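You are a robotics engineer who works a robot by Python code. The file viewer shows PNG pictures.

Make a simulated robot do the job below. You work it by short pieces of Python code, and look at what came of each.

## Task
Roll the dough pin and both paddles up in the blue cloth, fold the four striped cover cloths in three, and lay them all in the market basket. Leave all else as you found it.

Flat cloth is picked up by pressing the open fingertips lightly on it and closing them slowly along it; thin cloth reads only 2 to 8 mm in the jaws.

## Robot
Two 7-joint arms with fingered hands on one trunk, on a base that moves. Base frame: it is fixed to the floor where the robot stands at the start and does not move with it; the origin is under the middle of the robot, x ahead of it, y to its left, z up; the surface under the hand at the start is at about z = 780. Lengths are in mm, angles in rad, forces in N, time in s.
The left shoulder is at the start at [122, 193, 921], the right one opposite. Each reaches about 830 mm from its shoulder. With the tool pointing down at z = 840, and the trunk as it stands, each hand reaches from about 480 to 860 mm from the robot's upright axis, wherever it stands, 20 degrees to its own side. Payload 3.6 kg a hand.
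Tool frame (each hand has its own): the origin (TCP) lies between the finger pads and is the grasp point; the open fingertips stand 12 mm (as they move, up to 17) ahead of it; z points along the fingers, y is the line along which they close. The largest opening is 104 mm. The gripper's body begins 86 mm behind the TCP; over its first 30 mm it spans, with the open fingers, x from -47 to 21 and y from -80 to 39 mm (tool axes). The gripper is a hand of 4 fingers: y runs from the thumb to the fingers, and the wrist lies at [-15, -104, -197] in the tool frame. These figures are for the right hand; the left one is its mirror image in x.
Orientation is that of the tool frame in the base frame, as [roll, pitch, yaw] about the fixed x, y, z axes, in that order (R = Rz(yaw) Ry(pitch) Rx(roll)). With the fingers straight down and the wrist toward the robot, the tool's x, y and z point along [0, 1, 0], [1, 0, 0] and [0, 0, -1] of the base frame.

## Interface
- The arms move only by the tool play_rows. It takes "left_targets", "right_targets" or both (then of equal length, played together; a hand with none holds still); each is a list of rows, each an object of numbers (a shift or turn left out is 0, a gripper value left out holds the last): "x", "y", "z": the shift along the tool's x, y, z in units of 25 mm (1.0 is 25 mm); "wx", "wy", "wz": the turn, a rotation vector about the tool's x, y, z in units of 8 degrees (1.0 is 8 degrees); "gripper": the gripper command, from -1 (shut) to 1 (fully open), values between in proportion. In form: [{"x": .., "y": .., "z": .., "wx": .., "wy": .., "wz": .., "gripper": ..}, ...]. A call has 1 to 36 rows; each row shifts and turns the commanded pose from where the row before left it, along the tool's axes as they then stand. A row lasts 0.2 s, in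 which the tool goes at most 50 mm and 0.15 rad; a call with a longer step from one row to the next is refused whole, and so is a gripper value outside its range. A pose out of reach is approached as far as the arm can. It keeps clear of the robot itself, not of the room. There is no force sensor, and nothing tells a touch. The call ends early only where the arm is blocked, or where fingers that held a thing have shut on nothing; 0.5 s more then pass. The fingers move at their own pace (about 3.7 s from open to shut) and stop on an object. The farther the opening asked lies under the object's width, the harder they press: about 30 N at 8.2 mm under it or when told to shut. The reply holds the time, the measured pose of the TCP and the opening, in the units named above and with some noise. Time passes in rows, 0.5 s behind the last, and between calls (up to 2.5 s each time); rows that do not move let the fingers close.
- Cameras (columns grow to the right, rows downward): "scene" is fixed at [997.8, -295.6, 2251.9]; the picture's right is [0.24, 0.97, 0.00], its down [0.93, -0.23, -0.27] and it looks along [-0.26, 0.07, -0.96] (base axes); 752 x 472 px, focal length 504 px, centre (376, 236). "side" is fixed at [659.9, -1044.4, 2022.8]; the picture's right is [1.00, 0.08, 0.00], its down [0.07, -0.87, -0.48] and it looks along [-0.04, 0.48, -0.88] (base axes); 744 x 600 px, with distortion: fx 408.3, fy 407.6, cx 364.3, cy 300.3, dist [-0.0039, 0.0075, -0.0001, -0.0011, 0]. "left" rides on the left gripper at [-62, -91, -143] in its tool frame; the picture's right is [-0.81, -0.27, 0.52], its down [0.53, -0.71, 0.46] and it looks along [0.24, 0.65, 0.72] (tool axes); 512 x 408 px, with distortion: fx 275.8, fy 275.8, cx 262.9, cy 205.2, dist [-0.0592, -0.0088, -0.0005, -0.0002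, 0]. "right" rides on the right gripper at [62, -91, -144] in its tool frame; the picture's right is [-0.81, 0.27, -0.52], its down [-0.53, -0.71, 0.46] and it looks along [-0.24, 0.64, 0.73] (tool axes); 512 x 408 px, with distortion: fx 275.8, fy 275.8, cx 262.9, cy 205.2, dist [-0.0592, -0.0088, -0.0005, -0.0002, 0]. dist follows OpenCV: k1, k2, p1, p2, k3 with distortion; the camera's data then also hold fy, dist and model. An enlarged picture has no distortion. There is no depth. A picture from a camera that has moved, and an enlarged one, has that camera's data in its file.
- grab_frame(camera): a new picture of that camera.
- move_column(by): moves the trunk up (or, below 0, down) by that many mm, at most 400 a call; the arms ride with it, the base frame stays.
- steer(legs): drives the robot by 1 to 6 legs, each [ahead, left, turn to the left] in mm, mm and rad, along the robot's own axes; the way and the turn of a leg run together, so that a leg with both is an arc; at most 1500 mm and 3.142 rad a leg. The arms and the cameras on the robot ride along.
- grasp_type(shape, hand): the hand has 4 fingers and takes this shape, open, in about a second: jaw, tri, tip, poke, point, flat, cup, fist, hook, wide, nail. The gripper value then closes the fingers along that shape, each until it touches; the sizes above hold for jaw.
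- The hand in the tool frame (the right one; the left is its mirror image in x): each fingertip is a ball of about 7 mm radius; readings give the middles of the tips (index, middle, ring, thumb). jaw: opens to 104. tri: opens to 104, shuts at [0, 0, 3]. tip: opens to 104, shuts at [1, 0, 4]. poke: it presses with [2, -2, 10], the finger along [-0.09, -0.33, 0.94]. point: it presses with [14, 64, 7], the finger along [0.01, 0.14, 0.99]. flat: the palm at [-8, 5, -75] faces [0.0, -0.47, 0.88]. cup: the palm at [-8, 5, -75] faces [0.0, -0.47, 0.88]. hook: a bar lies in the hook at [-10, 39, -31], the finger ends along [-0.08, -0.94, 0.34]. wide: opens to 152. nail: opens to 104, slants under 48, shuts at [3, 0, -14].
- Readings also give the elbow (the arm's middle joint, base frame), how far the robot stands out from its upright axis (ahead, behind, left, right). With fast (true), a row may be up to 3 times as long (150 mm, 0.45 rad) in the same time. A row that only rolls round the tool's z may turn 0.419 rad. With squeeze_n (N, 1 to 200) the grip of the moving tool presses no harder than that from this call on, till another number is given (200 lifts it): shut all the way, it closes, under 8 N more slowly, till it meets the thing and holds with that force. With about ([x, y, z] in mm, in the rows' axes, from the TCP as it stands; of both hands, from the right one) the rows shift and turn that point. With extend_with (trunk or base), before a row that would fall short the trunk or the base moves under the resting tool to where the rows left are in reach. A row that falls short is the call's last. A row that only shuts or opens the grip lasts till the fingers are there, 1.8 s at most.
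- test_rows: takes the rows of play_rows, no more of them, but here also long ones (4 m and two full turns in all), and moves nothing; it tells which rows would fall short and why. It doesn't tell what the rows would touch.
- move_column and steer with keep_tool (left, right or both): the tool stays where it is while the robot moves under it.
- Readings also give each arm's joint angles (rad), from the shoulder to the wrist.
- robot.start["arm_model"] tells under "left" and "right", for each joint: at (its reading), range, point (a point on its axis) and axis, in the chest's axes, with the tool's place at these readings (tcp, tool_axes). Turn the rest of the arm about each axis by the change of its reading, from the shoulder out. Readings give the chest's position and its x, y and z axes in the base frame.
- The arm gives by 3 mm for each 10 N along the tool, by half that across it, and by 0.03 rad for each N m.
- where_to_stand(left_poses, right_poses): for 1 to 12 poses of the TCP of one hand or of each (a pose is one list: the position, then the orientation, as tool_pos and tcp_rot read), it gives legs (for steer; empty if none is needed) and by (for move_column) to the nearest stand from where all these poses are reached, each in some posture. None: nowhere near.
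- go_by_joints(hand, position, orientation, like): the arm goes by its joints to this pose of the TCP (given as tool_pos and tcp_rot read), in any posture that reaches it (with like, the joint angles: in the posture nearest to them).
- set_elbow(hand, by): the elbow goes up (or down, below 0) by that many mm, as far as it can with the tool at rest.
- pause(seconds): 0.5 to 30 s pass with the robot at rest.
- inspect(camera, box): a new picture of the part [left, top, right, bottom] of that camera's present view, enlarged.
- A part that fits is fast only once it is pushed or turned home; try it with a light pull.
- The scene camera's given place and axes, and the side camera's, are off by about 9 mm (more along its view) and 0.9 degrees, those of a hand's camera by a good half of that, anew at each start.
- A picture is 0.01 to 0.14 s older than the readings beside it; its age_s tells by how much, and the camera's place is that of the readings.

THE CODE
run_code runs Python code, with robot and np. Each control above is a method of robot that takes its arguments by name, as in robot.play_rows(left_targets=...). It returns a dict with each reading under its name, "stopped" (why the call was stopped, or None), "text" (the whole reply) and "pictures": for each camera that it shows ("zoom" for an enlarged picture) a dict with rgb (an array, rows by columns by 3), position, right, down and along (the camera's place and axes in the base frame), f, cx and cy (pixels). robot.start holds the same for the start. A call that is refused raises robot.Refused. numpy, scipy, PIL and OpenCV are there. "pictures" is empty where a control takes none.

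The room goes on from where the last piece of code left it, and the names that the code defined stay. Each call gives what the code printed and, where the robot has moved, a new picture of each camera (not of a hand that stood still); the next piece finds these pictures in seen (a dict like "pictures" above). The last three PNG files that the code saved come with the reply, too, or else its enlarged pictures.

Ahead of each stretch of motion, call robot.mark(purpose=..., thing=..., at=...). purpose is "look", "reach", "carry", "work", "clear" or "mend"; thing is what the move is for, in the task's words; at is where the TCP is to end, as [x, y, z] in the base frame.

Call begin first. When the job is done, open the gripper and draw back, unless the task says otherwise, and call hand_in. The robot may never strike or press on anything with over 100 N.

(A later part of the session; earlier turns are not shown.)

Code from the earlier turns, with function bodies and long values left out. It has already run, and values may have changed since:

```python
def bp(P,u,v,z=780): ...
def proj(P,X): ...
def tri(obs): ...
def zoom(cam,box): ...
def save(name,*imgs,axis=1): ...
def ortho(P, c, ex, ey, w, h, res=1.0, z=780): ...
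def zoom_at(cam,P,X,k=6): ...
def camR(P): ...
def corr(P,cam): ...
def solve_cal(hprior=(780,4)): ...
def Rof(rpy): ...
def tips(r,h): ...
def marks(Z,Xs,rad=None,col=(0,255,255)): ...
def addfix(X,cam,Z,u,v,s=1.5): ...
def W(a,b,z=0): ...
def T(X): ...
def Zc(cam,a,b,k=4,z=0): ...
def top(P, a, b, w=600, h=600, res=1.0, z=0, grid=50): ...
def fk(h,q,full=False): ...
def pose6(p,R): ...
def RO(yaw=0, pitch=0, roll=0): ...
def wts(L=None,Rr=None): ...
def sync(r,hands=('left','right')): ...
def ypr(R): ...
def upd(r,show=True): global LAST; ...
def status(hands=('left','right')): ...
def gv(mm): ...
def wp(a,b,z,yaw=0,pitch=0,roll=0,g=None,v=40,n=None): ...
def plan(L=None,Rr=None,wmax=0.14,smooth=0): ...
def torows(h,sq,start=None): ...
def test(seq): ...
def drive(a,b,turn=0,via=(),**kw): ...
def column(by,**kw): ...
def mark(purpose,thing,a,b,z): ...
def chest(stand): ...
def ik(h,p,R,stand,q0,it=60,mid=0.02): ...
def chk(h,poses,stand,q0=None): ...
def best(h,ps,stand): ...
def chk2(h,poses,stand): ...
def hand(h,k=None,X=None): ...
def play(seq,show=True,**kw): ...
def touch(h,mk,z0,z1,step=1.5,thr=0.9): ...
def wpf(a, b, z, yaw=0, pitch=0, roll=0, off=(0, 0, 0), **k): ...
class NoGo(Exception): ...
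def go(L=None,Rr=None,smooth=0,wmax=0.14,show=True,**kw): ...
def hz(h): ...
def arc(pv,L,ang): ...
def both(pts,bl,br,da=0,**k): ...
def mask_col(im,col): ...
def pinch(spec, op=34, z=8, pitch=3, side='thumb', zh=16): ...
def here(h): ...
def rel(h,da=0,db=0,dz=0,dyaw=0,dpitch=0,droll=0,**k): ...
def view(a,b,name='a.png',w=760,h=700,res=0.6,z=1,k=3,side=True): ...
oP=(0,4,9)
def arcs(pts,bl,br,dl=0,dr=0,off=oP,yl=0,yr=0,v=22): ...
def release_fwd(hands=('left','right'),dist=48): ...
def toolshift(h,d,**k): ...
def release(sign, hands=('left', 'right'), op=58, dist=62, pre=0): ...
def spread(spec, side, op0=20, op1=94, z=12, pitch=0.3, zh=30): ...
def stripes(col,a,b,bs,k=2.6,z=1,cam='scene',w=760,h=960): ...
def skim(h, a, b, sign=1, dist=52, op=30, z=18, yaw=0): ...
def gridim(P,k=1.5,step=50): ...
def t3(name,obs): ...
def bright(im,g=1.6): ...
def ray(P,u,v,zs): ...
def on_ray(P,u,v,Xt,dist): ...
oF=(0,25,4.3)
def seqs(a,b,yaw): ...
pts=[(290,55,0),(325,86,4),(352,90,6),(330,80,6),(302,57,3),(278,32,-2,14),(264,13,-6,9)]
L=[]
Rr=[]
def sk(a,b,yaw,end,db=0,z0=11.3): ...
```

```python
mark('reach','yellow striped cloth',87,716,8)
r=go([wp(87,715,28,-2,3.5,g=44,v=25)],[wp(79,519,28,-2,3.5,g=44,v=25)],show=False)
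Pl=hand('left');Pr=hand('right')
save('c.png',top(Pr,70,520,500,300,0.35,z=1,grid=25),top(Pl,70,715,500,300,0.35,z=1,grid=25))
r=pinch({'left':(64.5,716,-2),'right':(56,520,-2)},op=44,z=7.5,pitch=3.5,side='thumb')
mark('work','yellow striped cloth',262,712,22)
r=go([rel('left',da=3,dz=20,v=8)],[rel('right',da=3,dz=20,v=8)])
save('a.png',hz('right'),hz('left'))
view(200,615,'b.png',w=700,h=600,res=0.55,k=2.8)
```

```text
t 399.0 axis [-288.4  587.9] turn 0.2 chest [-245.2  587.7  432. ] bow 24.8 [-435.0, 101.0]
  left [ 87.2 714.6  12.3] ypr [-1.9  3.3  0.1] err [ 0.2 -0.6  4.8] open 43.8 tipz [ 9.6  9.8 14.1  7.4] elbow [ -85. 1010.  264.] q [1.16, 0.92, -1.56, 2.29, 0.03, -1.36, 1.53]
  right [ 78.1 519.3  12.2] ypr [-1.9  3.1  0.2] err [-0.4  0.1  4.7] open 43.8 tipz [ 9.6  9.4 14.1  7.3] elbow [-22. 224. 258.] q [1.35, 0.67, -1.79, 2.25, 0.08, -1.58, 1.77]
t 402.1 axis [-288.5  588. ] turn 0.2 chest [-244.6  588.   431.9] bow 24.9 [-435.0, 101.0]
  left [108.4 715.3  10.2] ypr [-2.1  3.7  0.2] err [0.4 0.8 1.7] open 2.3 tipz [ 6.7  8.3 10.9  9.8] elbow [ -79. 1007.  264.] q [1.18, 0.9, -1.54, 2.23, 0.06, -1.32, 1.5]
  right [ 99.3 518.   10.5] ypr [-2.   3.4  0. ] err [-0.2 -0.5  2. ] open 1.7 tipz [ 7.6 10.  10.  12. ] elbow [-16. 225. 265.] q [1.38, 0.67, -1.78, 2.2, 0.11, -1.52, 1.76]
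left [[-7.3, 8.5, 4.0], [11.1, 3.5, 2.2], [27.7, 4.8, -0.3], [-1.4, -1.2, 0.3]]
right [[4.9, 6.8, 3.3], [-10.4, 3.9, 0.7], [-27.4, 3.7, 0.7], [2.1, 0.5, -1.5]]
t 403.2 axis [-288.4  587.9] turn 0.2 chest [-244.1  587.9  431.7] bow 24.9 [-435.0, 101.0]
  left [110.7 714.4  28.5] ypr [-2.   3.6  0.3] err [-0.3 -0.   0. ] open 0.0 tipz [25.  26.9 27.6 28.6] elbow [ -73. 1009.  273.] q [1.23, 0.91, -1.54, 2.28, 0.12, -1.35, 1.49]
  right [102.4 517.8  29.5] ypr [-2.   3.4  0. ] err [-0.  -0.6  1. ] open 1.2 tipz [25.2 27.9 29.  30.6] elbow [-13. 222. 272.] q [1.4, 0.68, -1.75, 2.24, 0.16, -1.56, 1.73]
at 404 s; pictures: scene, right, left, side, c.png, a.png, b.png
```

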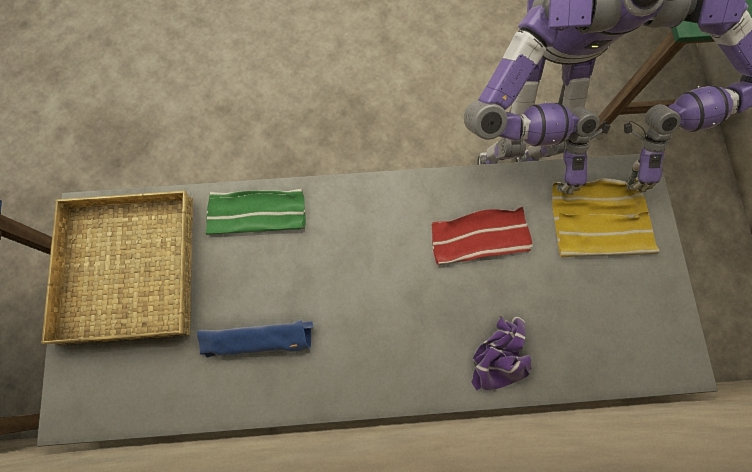

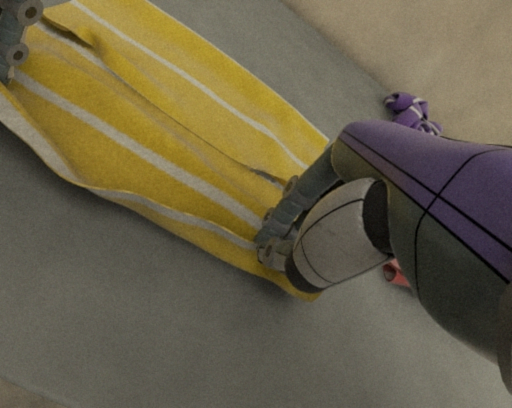

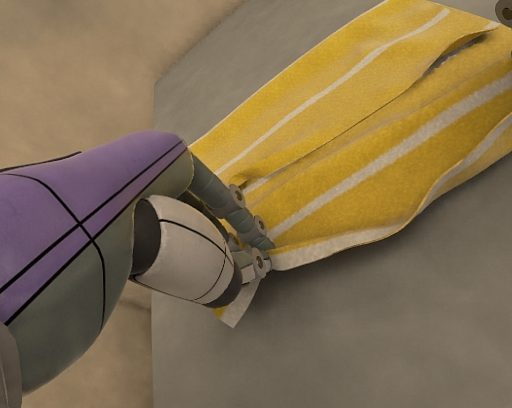

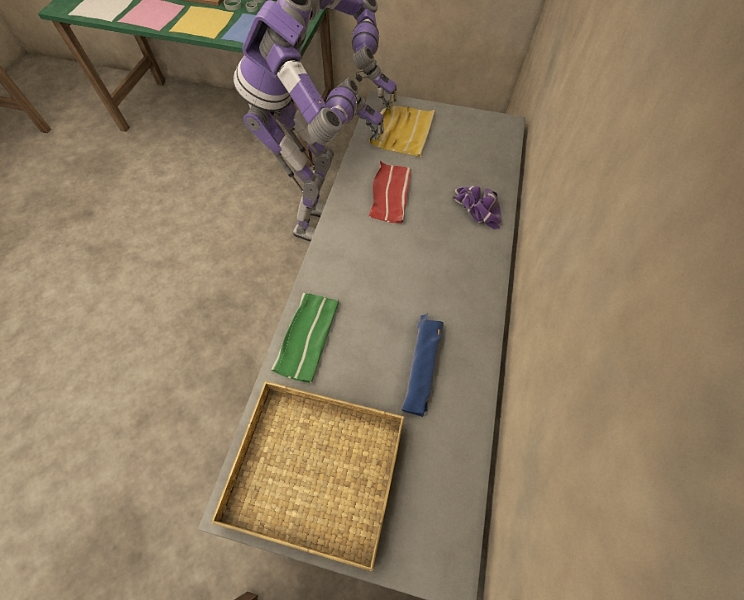

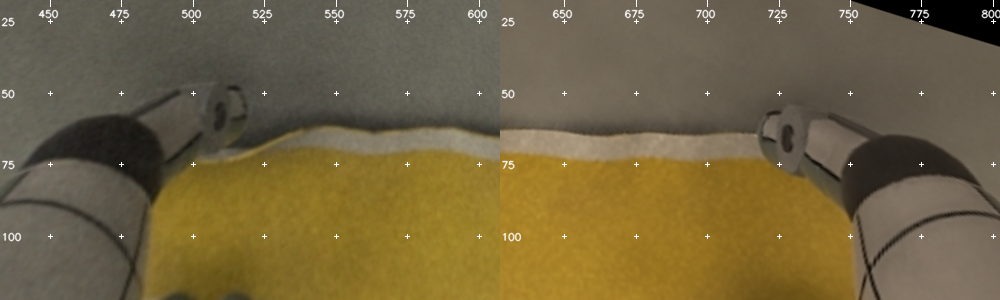

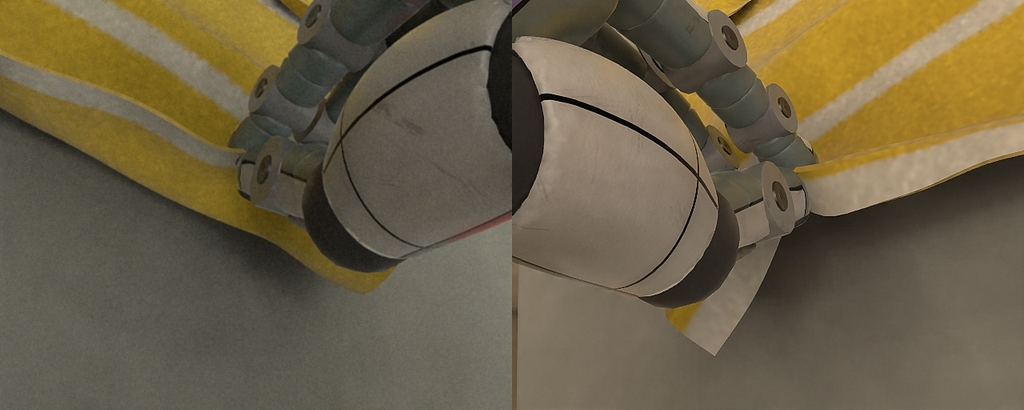

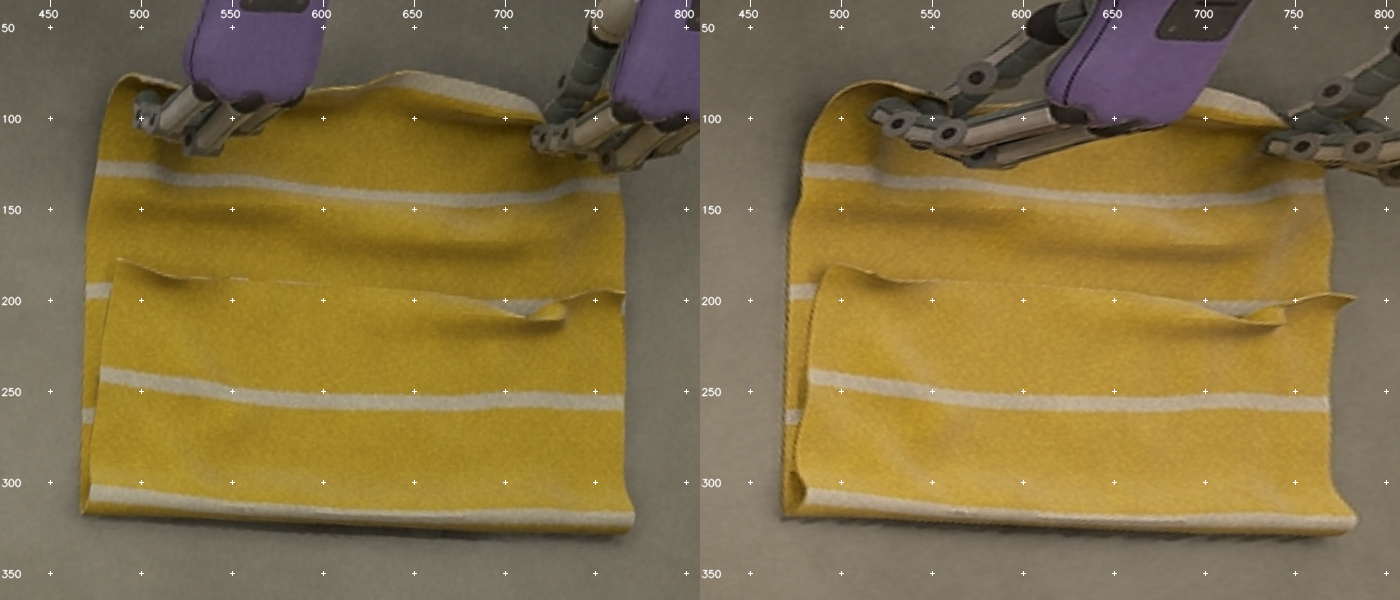

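```python
mark('work','yellow striped cloth',266,713,22)
pts=[(122,48,0),(150,68,-5),(184,73,-9),(216,60,-11),(243,37,-10,16),(262,14,-6,10)]
L=[];Rr=[]
for i,p in enumerate(pts):
    s=(i+1)/len(pts); v=p[3] if len(p)>3 else 18
    Rr.append(wpf(p[0],518-3*s,p[1],-2,p[2],off=oP,v=v)); L.append(wpf(p[0]+9,714.5-2*s,p[1],-2,p[2],off=oP,v=v))
r=go(L,Rr,smooth=1)
view(240,615,'b.png',w=700,h=500,res=0.55,k=2.8)
Pl=hand('left');Pr=hand('right')
save('c.png',top(Pr,240,570,600,400,0.4,z=5,grid=25),top(Pl,240,660,600,400,0.4,z=5,grid=25))
```

```text
t 406.8 axis [-288.4  587.9] turn 0.2 chest [-244.2  587.9  432. ] bow 24.9 [-435.0, 101.0]
  left [267.6 712.7  23.5] ypr [-2.2 -6.3  0.2] err [-0.3  0.1  0.1] open 0.0 tipz [17.6 20.6 22.2 23.6] elbow [  1. 946. 286.] q [1.44, 0.65, -1.39, 1.61, 0.65, -1.12, 1.06]
  right [258.8 514.2  24. ] ypr [-2.  -6.2 -0.1] err [-0.1 -0.9  0.6] open 0.6 tipz [18.7 21.1 22.3 25.1] elbow [ 30. 263. 300.] q [1.55, 0.53, -1.56, 1.61, 0.64, -1.19, 1.31]
at 408 s; pictures: scene, right, left, side, b.png, c.png
```

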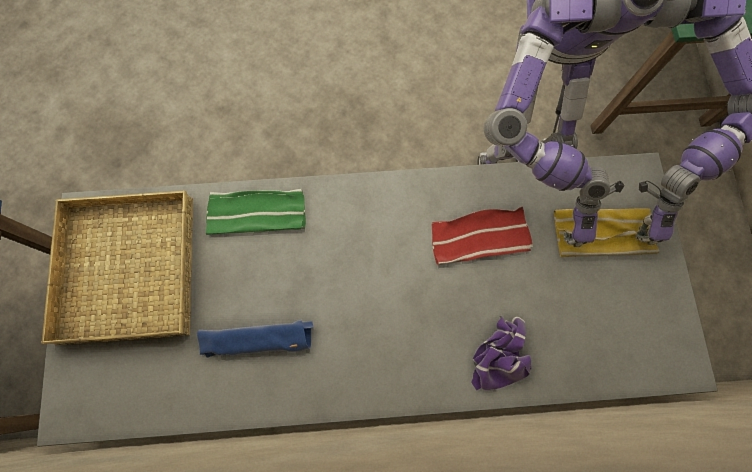

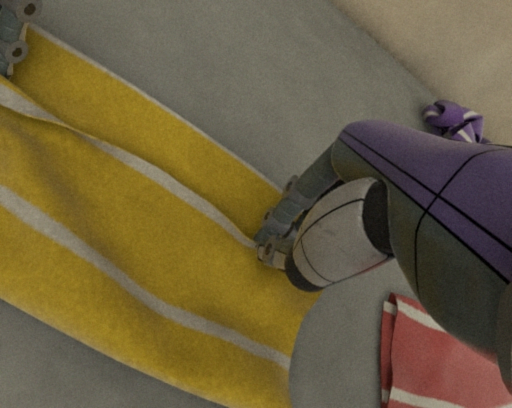

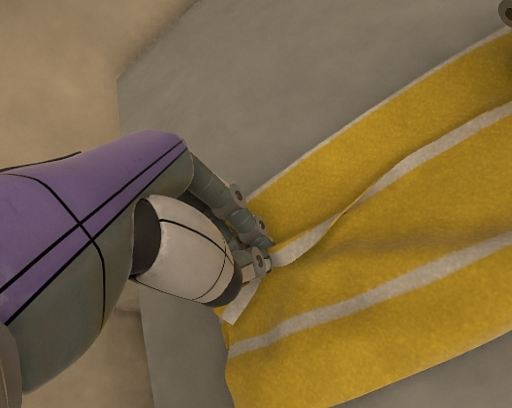

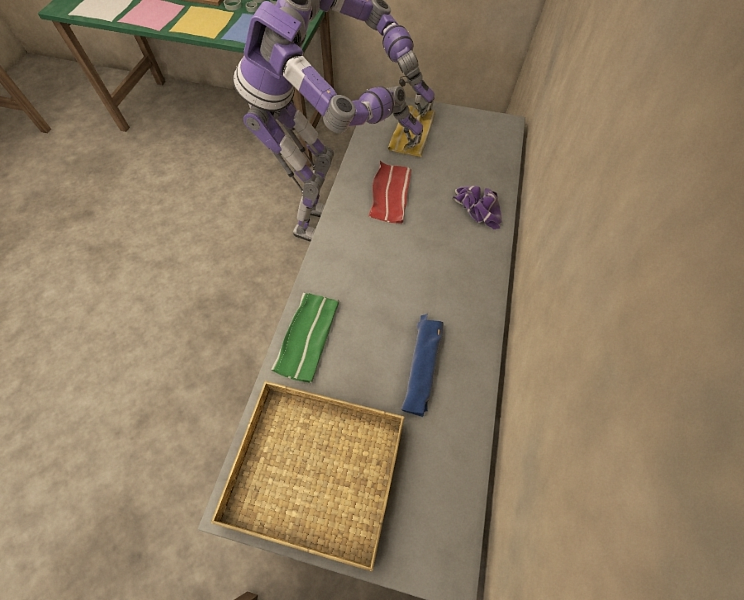

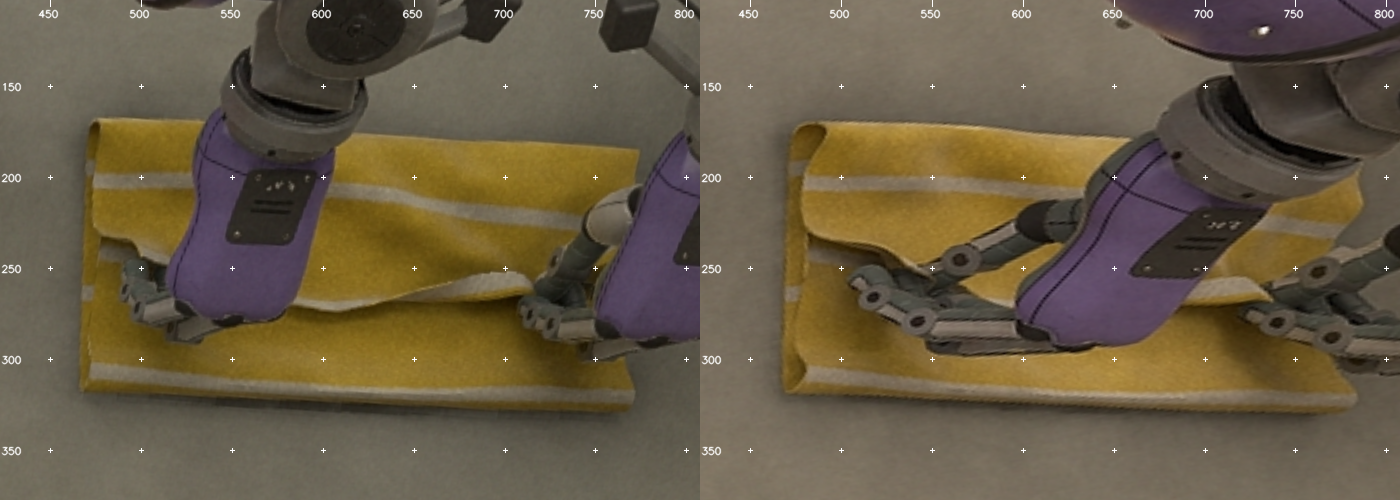

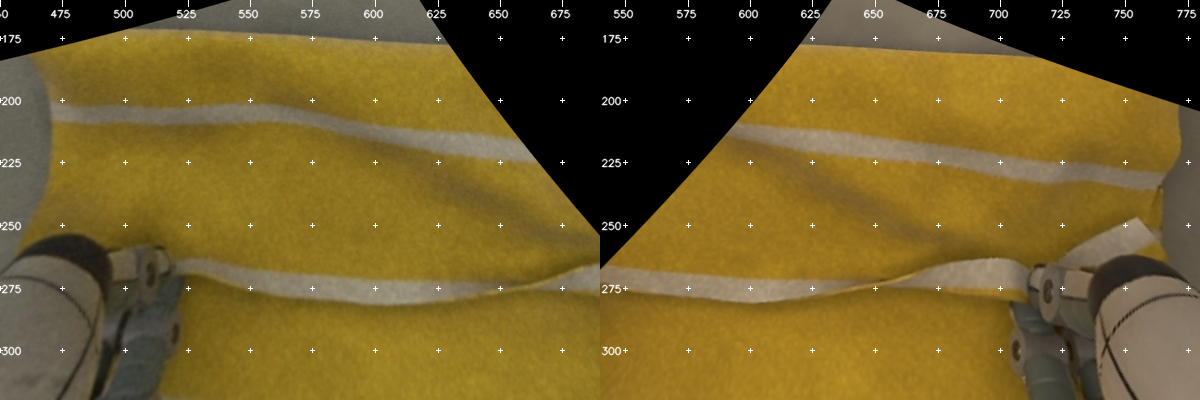

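```python
mark('work','yellow striped cloth',340,712,22)
oTh=(0,-22,2.7)
def skf(a,b,yaw,end,db=0,z0=13.8):
    return [wpf(a,b,12,yaw,0,off=oP,v=8),wpf(a-6,b,z0+3,yaw,5,off=oTh,g=(6,30),n=6),wpf(a-6,b,z0,yaw,7,off=oTh,v=5),wpf(end-12,b+db,z0+1,yaw,7,off=oTh,v=10),wpf(end+6,b+db,z0+7,yaw,7,off=oTh,v=10),wpf(end+20,b+db,60,yaw,5,off=oTh,v=18)]
r=go(skf(290,712,-2,322,db=6),skf(293,513,-2,313,db=-6))
view(250,615,'b.png',w=700,h=500,res=0.55,k=2.8)
Pl=hand('left');Pr=hand('right')
save('c.png',top(Pr,290,570,600,300,0.4,z=5,grid=25),top(Pl,290,660,600,300,0.4,z=5,grid=25))
```

```text
t 412.1 axis [-288.4  587.9] turn 0.2 chest [-243.9  587.9  431. ] bow 25.0 [-435.0, 101.0]
  left [363.7 716.6  65.2] ypr [-2.1  4.8  0.3] err [ 0.1 -0.7  0.6] open 28.1 tipz [62.8 63.4 67.8 59.3] elbow [ 27. 920. 303.] q [1.55, 0.55, -1.39, 1.37, 0.6, -0.96, 1.0]
  right [354.4 506.4  65.7] ypr [-2.   5.1  0.3] err [-0.3  0.1  1.1] open 28.4 tipz [63.9 63.9 67.6 60.4] elbow [ 48. 282. 319.] q [1.64, 0.47, -1.56, 1.39, 0.56, -1.03, 1.26]
at 412 s; pictures: scene, right, left, side, b.png, c.png
```

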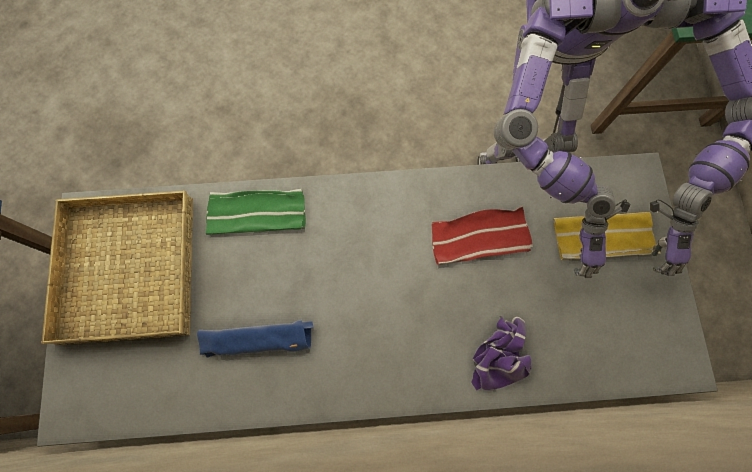

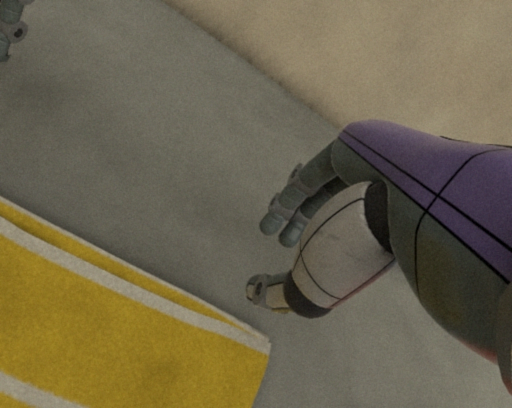

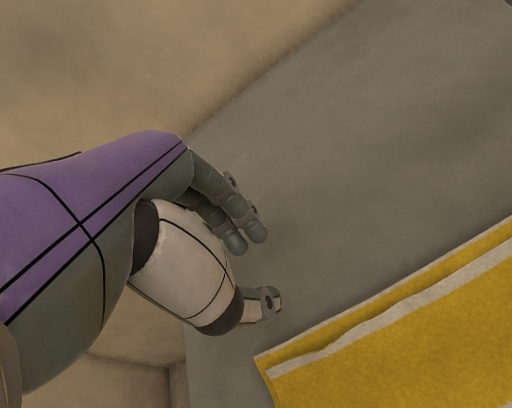

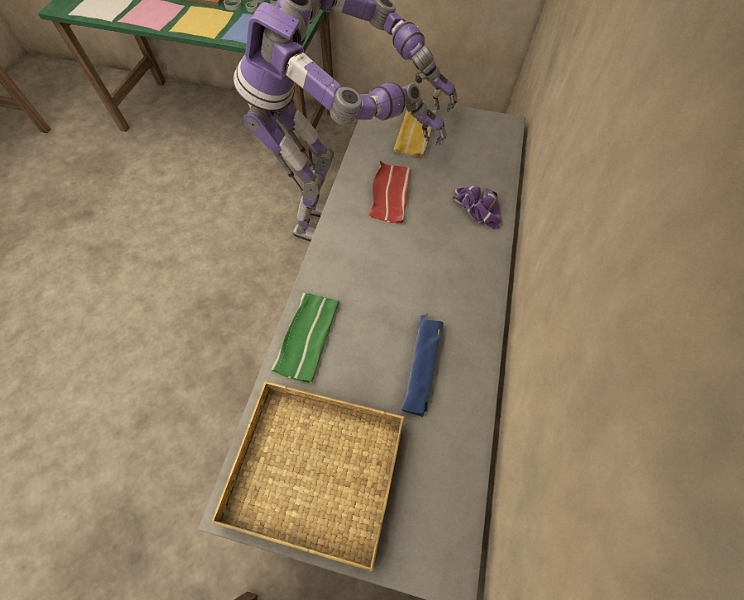

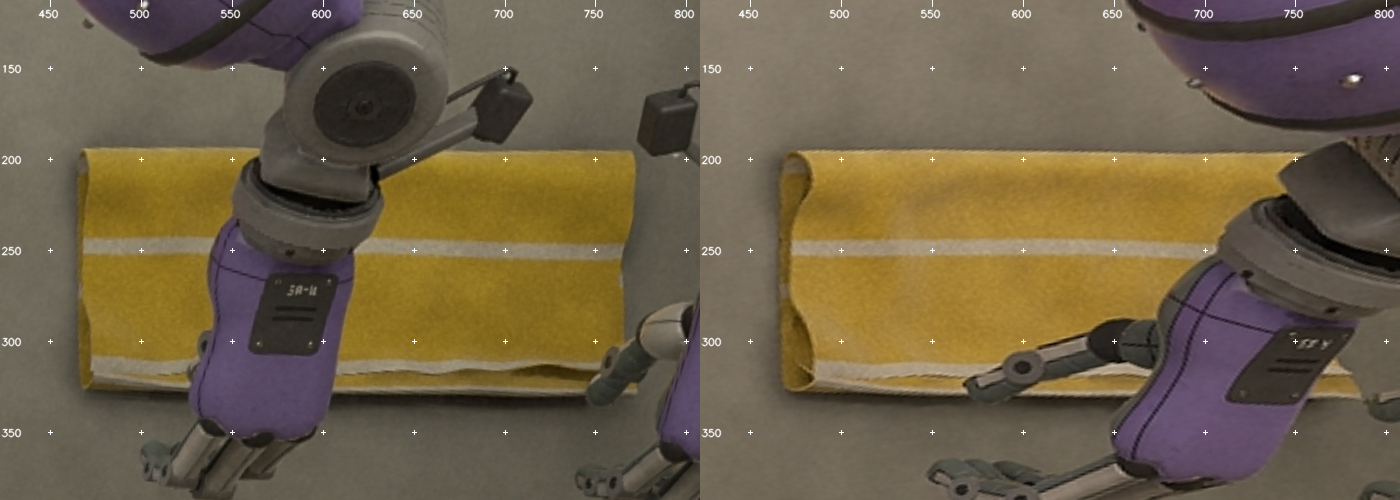

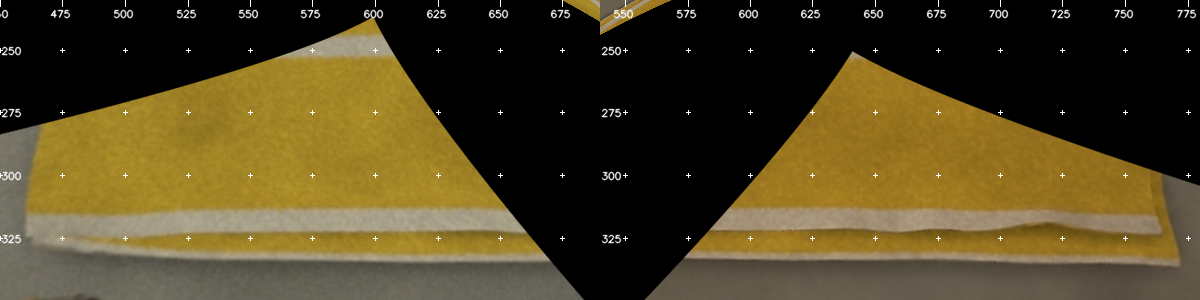

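```python
mark('reach','purple striped cloth',505,318,8)
r=go([wp(385,575,100,-22,4,g=44)],[wp(340,375,110,10,6,g=40)],show=False)
drive(-186,368,0)
Pl=hand('left');Pr=hand('right')
save('a.png',top(Pl,510,290,600,500,0.25,z=1,grid=25),top(Pr,510,290,600,500,0.25,z=1,grid=25))
```

```text
t 416.4 axis [-184.6  360.1] turn 0.2 chest [-140.5  361.1  431.4] bow 25.0 [-435.0, 101.0]
  left [488.6 348.   99.4] ypr [-22.    3.9   0.3] err [0. 0. 0.] open 42.0 tipz [ 96.9  97.3 101.5  94.4] elbow [171. 598. 323.] q [1.66, 0.23, -1.4, 1.07, 0.85, -0.86, 0.6]
  right [443.7 148.2 110.7] ypr [10.   6.   0.3] err [0. 0. 0.] open 39.1 tipz [110.2 109.5 113.8 105. ] elbow [ 92. -50. 360.] q [1.72, 0.87, -1.56, 1.57, 0.86, -0.76, 0.82]
at 416 s; pictures: scene, right, left, side, a.png
```

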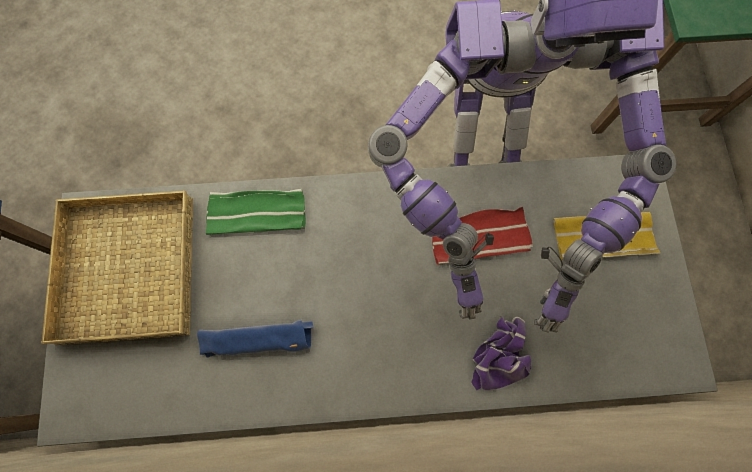

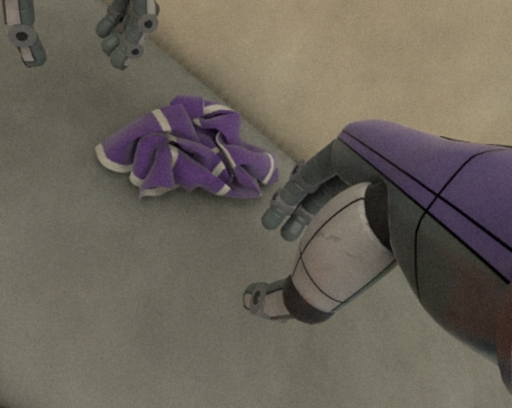

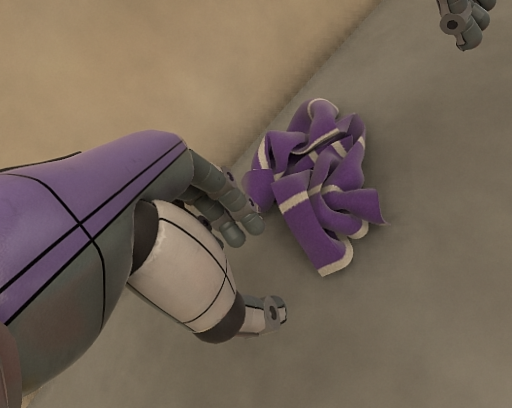

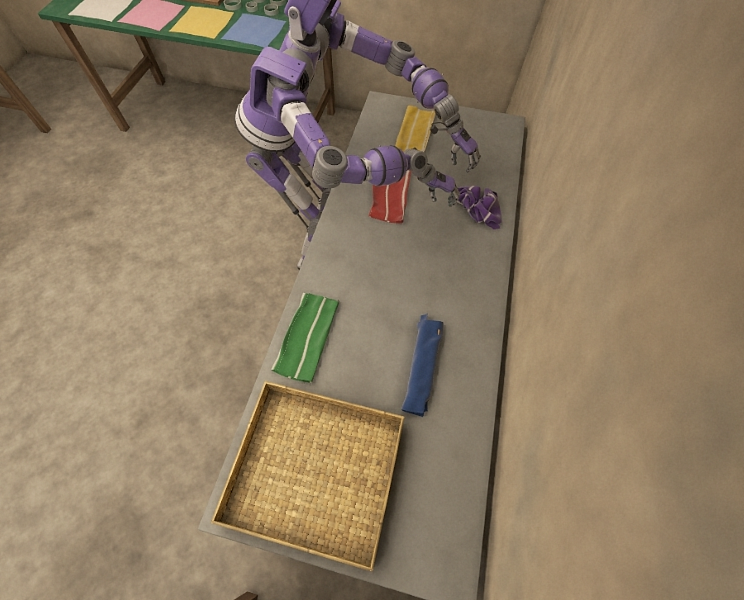

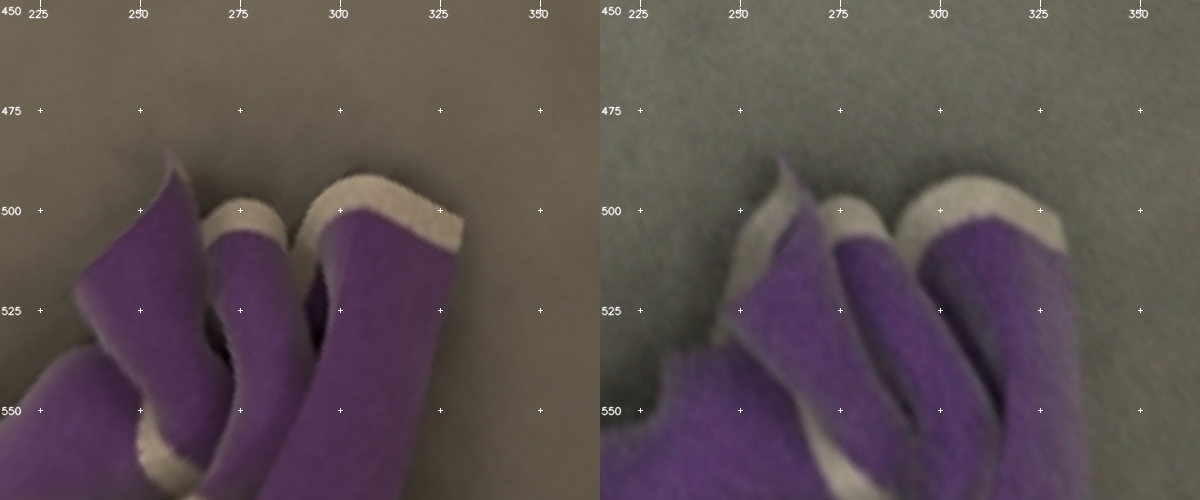

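```python
d=np.array([np.cos(np.radians(-24)),np.sin(np.radians(-24))]); e=np.array([483.6,324.8]); c=e+d*22.5
r=go([wp(*c,58,-24,3.5,g=44,v=25)],None,show=False)
r=pinch({'left':(*e,-24)},op=44,z=7.5,pitch=3.5,side='thumb')
mark('work','purple striped cloth',490,480,50)
r=go([rel('left',dz=12,v=6),rel('left',db=25,da=-8,dz=40,v=14)],None)
print(r['left_fingertips'])
save('a.png',hz('left'),hand('right',3,W(515,320,25)))
```

```text
t 419.7 axis [-184.6  359.9] turn 0.2 chest [-141.7  361.3  431.6] bow 24.9 [-435.0, 101.0]
  left [505.  314.8  12.4] ypr [-23.9   3.5  -0.1] err [ 0.9 -0.8  4.9] open 43.5 tipz [10.  10.  14.1  7.6] elbow [157. 489. 298.] q [1.57, -0.12, -1.34, 0.39, 1.01, -0.57, 0.18]
: [[0.8938, -0.1485, -0.4231], [0.1639, 0.9865, 0.0001], [0.4174, -0.0694, 0.9061]]
t 421.4 axis [-184.5  359.8] turn 0.2 chest [-140.3  361.   430.8] bow 25.0 [-435.0, 101.0]
  left [508.7 313.2   9.4] ypr [-23.9   3.7  -0.1] err [0. 0. 0.] open 26.1 tipz [ 9.1  9.9 10.4 13.7] elbow [153. 463. 306.] q [1.58, -0.21, -1.28, 0.21, 1.1, -0.53, 0.02]
left [[-4.8, 13.5, 1.2], [11.6, 16.9, 0.6], [28.6, 19.2, 0.2], [-2.4, -0.2, -4.3]]
t 422.9 axis [-184.6  359.9] turn 0.2 chest [-140.5  361.4  430.8] bow 25.0 [-435.0, 102.0]
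  left [499.5 338.7  49.2] ypr [-23.9   3.7   0. ] err [-1.3  0.4 -0.2] open 26.1 tipz [46.7 46.8 50.1 44.8] elbow [166. 560. 302.] q [1.6, 0.11, -1.38, 0.82, 0.9, -0.72, 0.43]
[[-5.7, 21.0, 3.9], [11.7, 20.3, 3.7], [27.9, 21.0, 0.5], [0.4, -20.9, 3.1]]
at 423 s; pictures: scene, left, side, a.png
```

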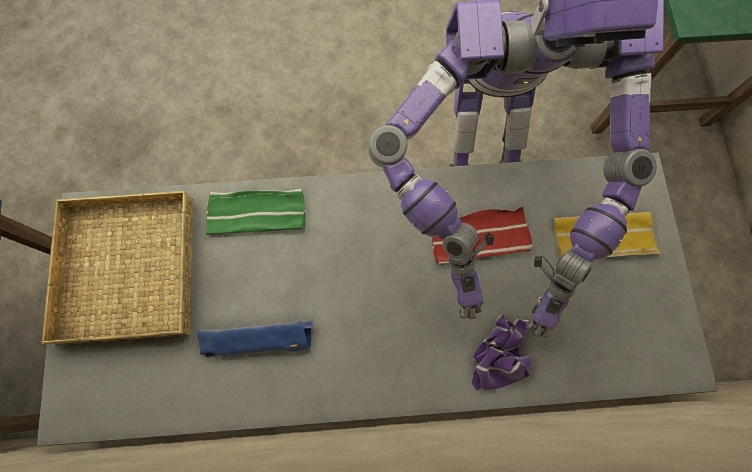

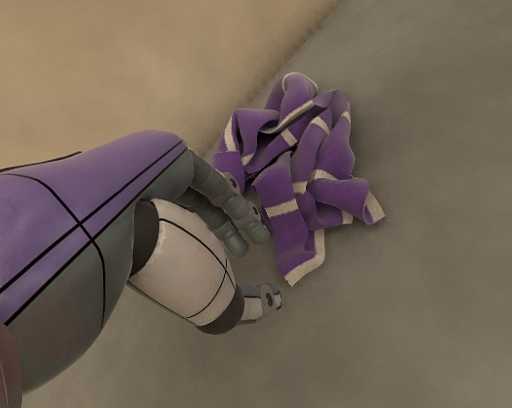

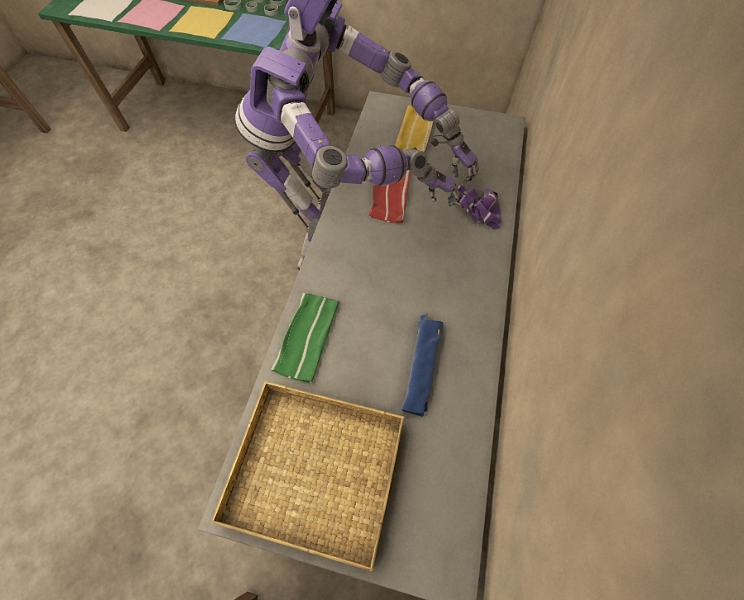

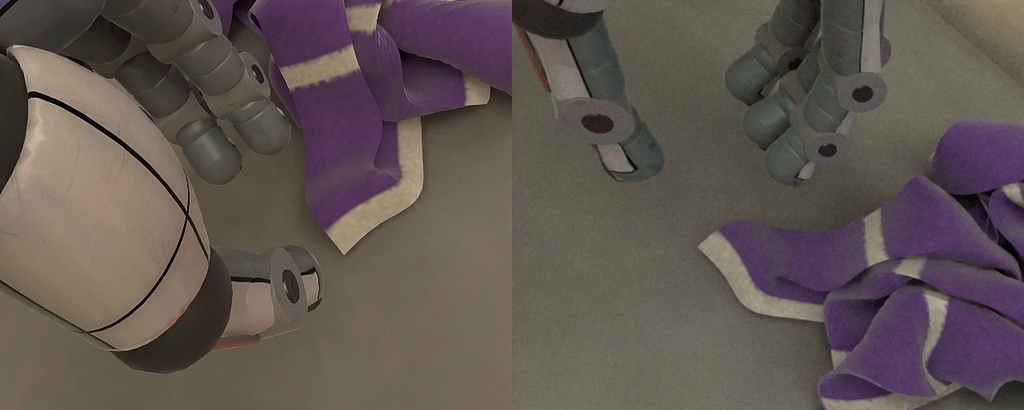

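```python
Pl=hand('left');Pr=hand('right',2,W(510,290,10));Ps=Zc('scene',520,290,7,z=10)
save('a.png',top(Pl,515,290,600,500,0.25,z=1,grid=25),top(Pr,515,290,600,500,0.25,z=1,grid=25),top(Ps,515,290,600,500,0.25,z=1,grid=25))
for st in [(-150,335,0,280),(-150,335,0,230)]:
    chk2('left',[(505,320,8,-15,3),(530,312,8,-15,3)],st); chk2('right',[(525,262,8,15,3)],st)
```

```text
left (-150, 335, 0, 280)
    (505, 320, 8, -15, 3) err 0 margin 0.55 dist 559 elbow [183. 546. 267.] [1.46, 0.15, -1.32, 0.96, 0.58, -0.82, 0.75]
    (530, 312, 8, -15, 3) err 0 margin 0.43 dist 584 elbow [190. 508. 279.] [1.51, 0.03, -1.31, 0.7, 0.67, -0.72, 0.62]
right (-150, 335, 0, 280)
    (525, 262, 8, 15, 3) err 0 margin 0.71 dist 558 elbow [176.  75. 269.] [1.45, 0.31, -1.25, 0.97, 0.72, -0.74, 0.54]
left (-150, 335, 0, 230)
    (505, 320, 8, -15, 3) err 0 margin 0.62 dist 535 elbow [196. 569. 233.] [1.57, 0.22, -1.31, 1.15, 0.6, -0.96, 0.79]
    (530, 312, 8, -15, 3) err 0 margin 0.53 dist 560 elbow [203. 540. 242.] [1.61, 0.13, -1.3, 0.95, 0.65, -0.89, 0.7]
right (-150, 335, 0, 230)
    (525, 262, 8, 15, 3) err 0 margin 0.79 dist 534 elbow [185.  51. 235.] [1.55, 0.39, -1.23, 1.16, 0.72, -0.88, 0.6]
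at 423 s; pictures: a.png
```

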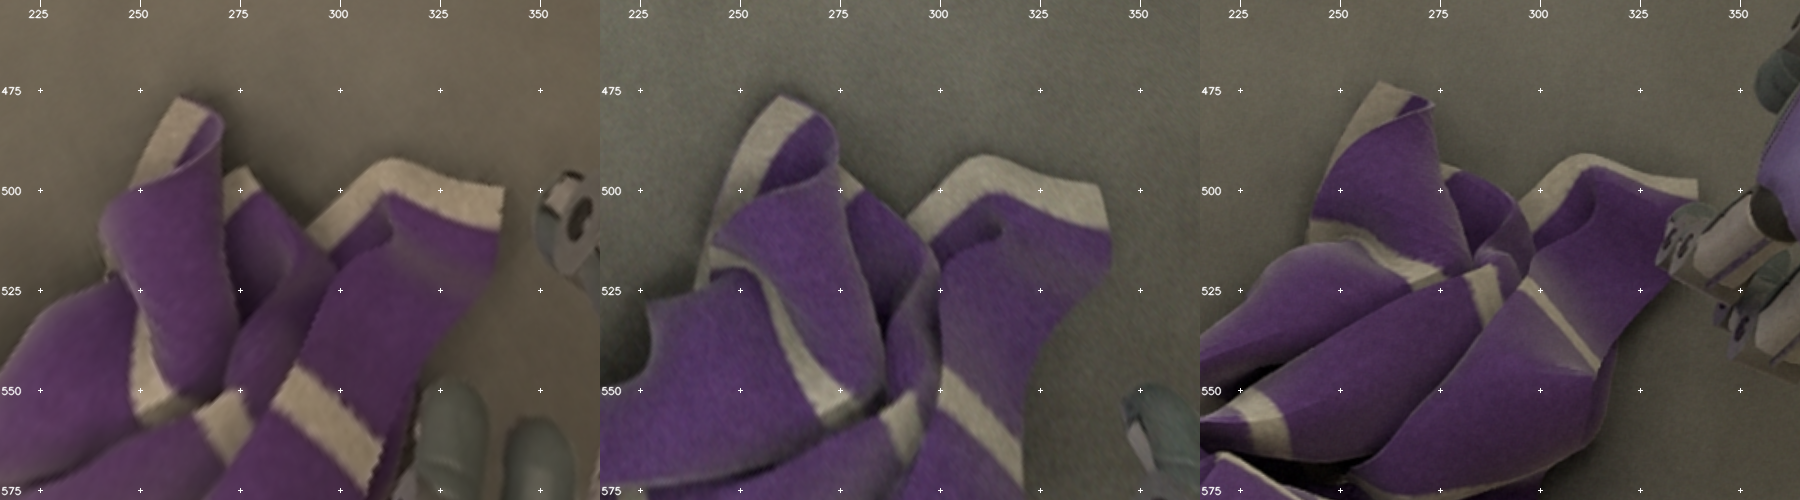

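```python
def pinch(spec,op=34,z=8,pitch=3,side='thumb',zh=16,sq=200):
    W1={};W2={}
    for h,(a,b,yaw) in spec.items():
        d=np.array([np.cos(np.radians(yaw)),np.sin(np.radians(yaw))]); s=1 if side=='thumb' else -1
        c=np.array([a,b])+s*d*(op/2+7-6.5)
        c1=c+s*d*(op-12)/2; c2=c+s*d*(op/2-1)
        W1[h]=[wp(*c,zh,yaw,pitch,v=8,g=op),wp(*c,z,yaw,pitch,v=3)]
        W2[h]=[wp(*c1,z,yaw,pitch,g=(op,12),n=max(2,int((op-12)/3.7))),wp(*c2,z+1,yaw,pitch,g=0,n=4)]
    WW={h:W1[h]+W2[h] for h in W1}
    t=test(plan(WW.get('left'),WW.get('right')))['text']
    if 'every row is in reach' not in t: print(t); raise NoGo()
    r=play(plan(W1.get('left'),W1.get('right')),show=False,squeeze_n=sq)
    r=play(plan(W2.get('left'),W2.get('right')))
    for h in spec: print(h,r[h+'_fingertips'])
    return r
mark('mend','purple striped cloth',522,316,9)
column(-70,keep_tool='both')
d=np.array([np.cos(np.radians(-24)),np.sin(np.radians(-24))]); e=np.array([497,327.5])-6*d; c=e+d*21.5
r=go([wp(*c,45,-24,3.5,g=42,n=4)],None,show=False)
r=pinch({'left':(*e,-24)},op=42,z=7.5,pitch=3.5,side='thumb')
mark('work','purple striped cloth',490,480,50)
r=go([rel('left',dz=12,v=6),rel('left',db=25,da=-8,dz=40,v=14)],None)
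print(r['left_fingertips'])
save('a.png',hz('left'),hand('right',3,W(515,320,25)))
```

```text
t 424.4 axis [-184.6  359.9] turn 0.2 chest [-125.   361.1  361.4] bow 30.7 [-365.0, 172.0]
  left [499.8 338.8  49.1] ypr [-23.9   3.7   0. ] err [0. 0. 0.] open 26.1 tipz [46.6 46.7 50.  44.7] elbow [186. 596. 255.] q [1.77, 0.22, -1.34, 1.1, 0.87, -0.92, 0.54]
  right [443.4 147.9 111.6] ypr [10.   6.1  0.2] err [0. 0. 0.] open 39.1 tipz [111.1 110.5 114.8 105.8] elbow [ 95. -67. 314.] q [1.91, 0.95, -1.48, 1.71, 0.96, -0.92, 0.77]
t 430.2 axis [-184.6  359.9] turn 0.2 chest [-125.7  361.3  362. ] bow 30.6 [-365.0, 172.0]
  left [529.8 312.2  11.2] ypr [-23.9   3.9  -0.1] err [ 0.4 -0.8  2.7] open 5.8 tipz [ 8.8  8.5 10.4 10. ] elbow [186. 523. 249.] q [1.75, -0.01, -1.31, 0.66, 0.93, -0.75, 0.33]
left [[-6.8, 8.7, 3.0], [10.3, 7.0, 3.2], [28.1, 4.7, 1.1], [-1.7, -6.3, 0.8]]
t 431.6 axis [-184.6  359.9] turn 0.2 chest [-125.2  361.3  361.9] bow 30.7 [-365.0, 172.0]
  left [522.1 337.5  49. ] ypr [-23.9   3.7  -0.1] err [ 0.6 -0.6  0.5] open 1.4 tipz [45.8 46.2 48.9 47.8] elbow [189. 571. 257.] q [1.77, 0.14, -1.29, 0.92, 0.9, -0.88, 0.42]
[[-5.8, 8.9, 3.8], [9.8, 7.4, 3.3], [27.5, 2.0, 0.2], [-1.7, -6.3, 0.8]]
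at 432 s; pictures: scene, left, side, a.png
```

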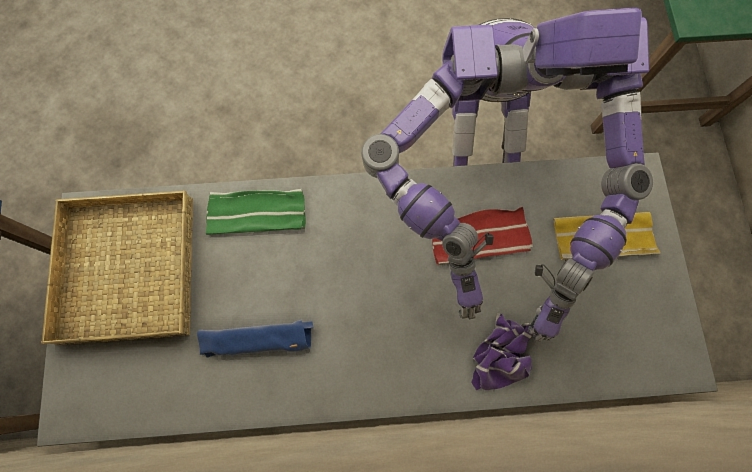

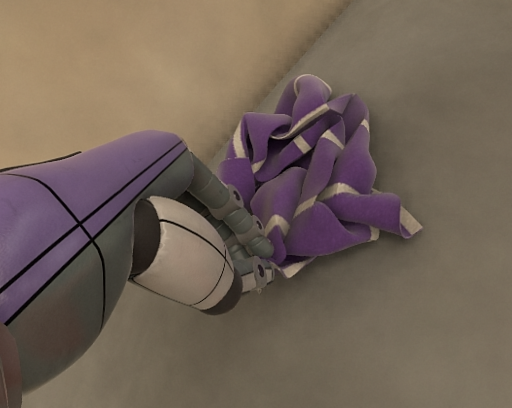

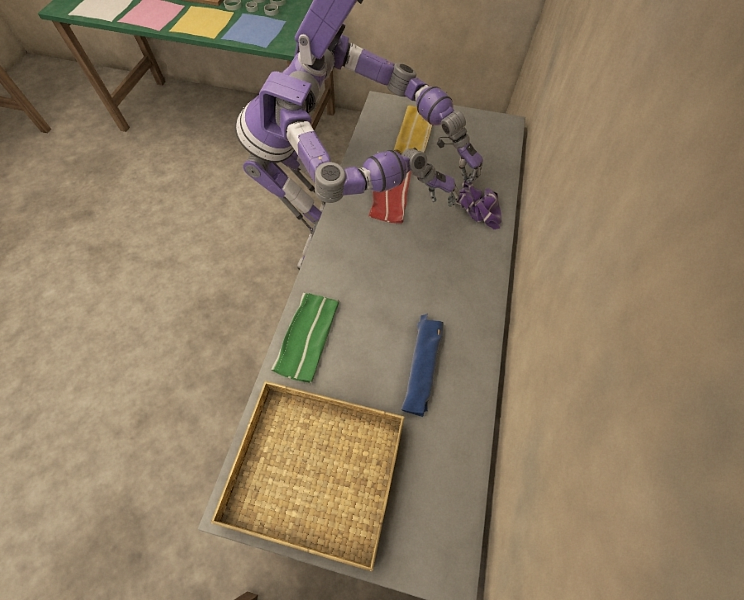

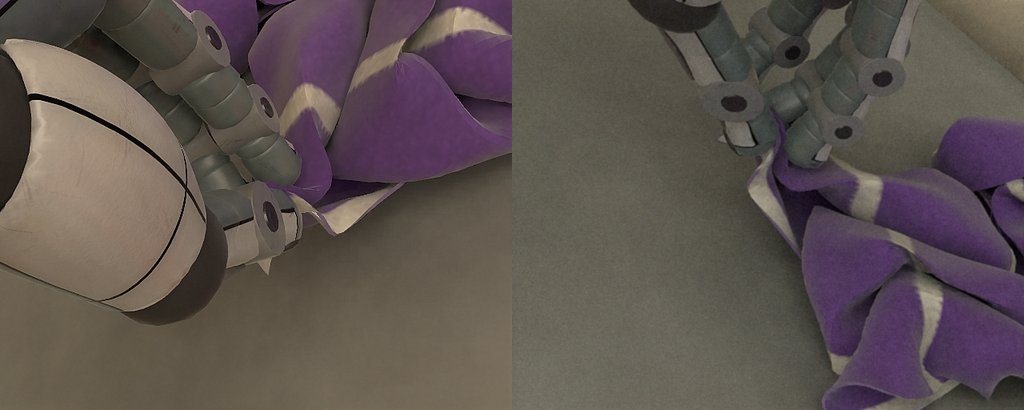

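```python
mark('work','purple striped cloth',490,490,70)
r=go([wp(490,490,70,-5,4,v=20)],None)
Pr=hand('right',2,W(510,300,10));Ps=Zc('scene',530,340,4.5,z=10);Pd=Zc('side',530,340,6,z=10)
save('a.png',gridim(Ps,1.2),gridim(Pd,1.1)); save('b.png',bright(gridim(Pr,1.8),1.3))
save('c.png',top(Ps,560,330,900,640,0.45,z=1,grid=25),top(Pd,560,330,900,640,0.45,z=1,grid=25))
```

```text
t 433.8 axis [-184.6  359.9] turn 0.2 chest [-124.9  361.   361. ] bow 30.7 [-365.0, 172.0]
  left [490.9 489.5  70.1] ypr [-5.1  4.  -0.1] err [ 0.9 -0.5  0.1] open 0.6 tipz [67.5 65.9 69.1 68.1] elbow [153. 701. 260.] q [1.74, 0.58, -1.29, 1.42, 0.76, -1.07, 0.83]
at 434 s; pictures: scene, left, side, a.png, b.png, c.png
```

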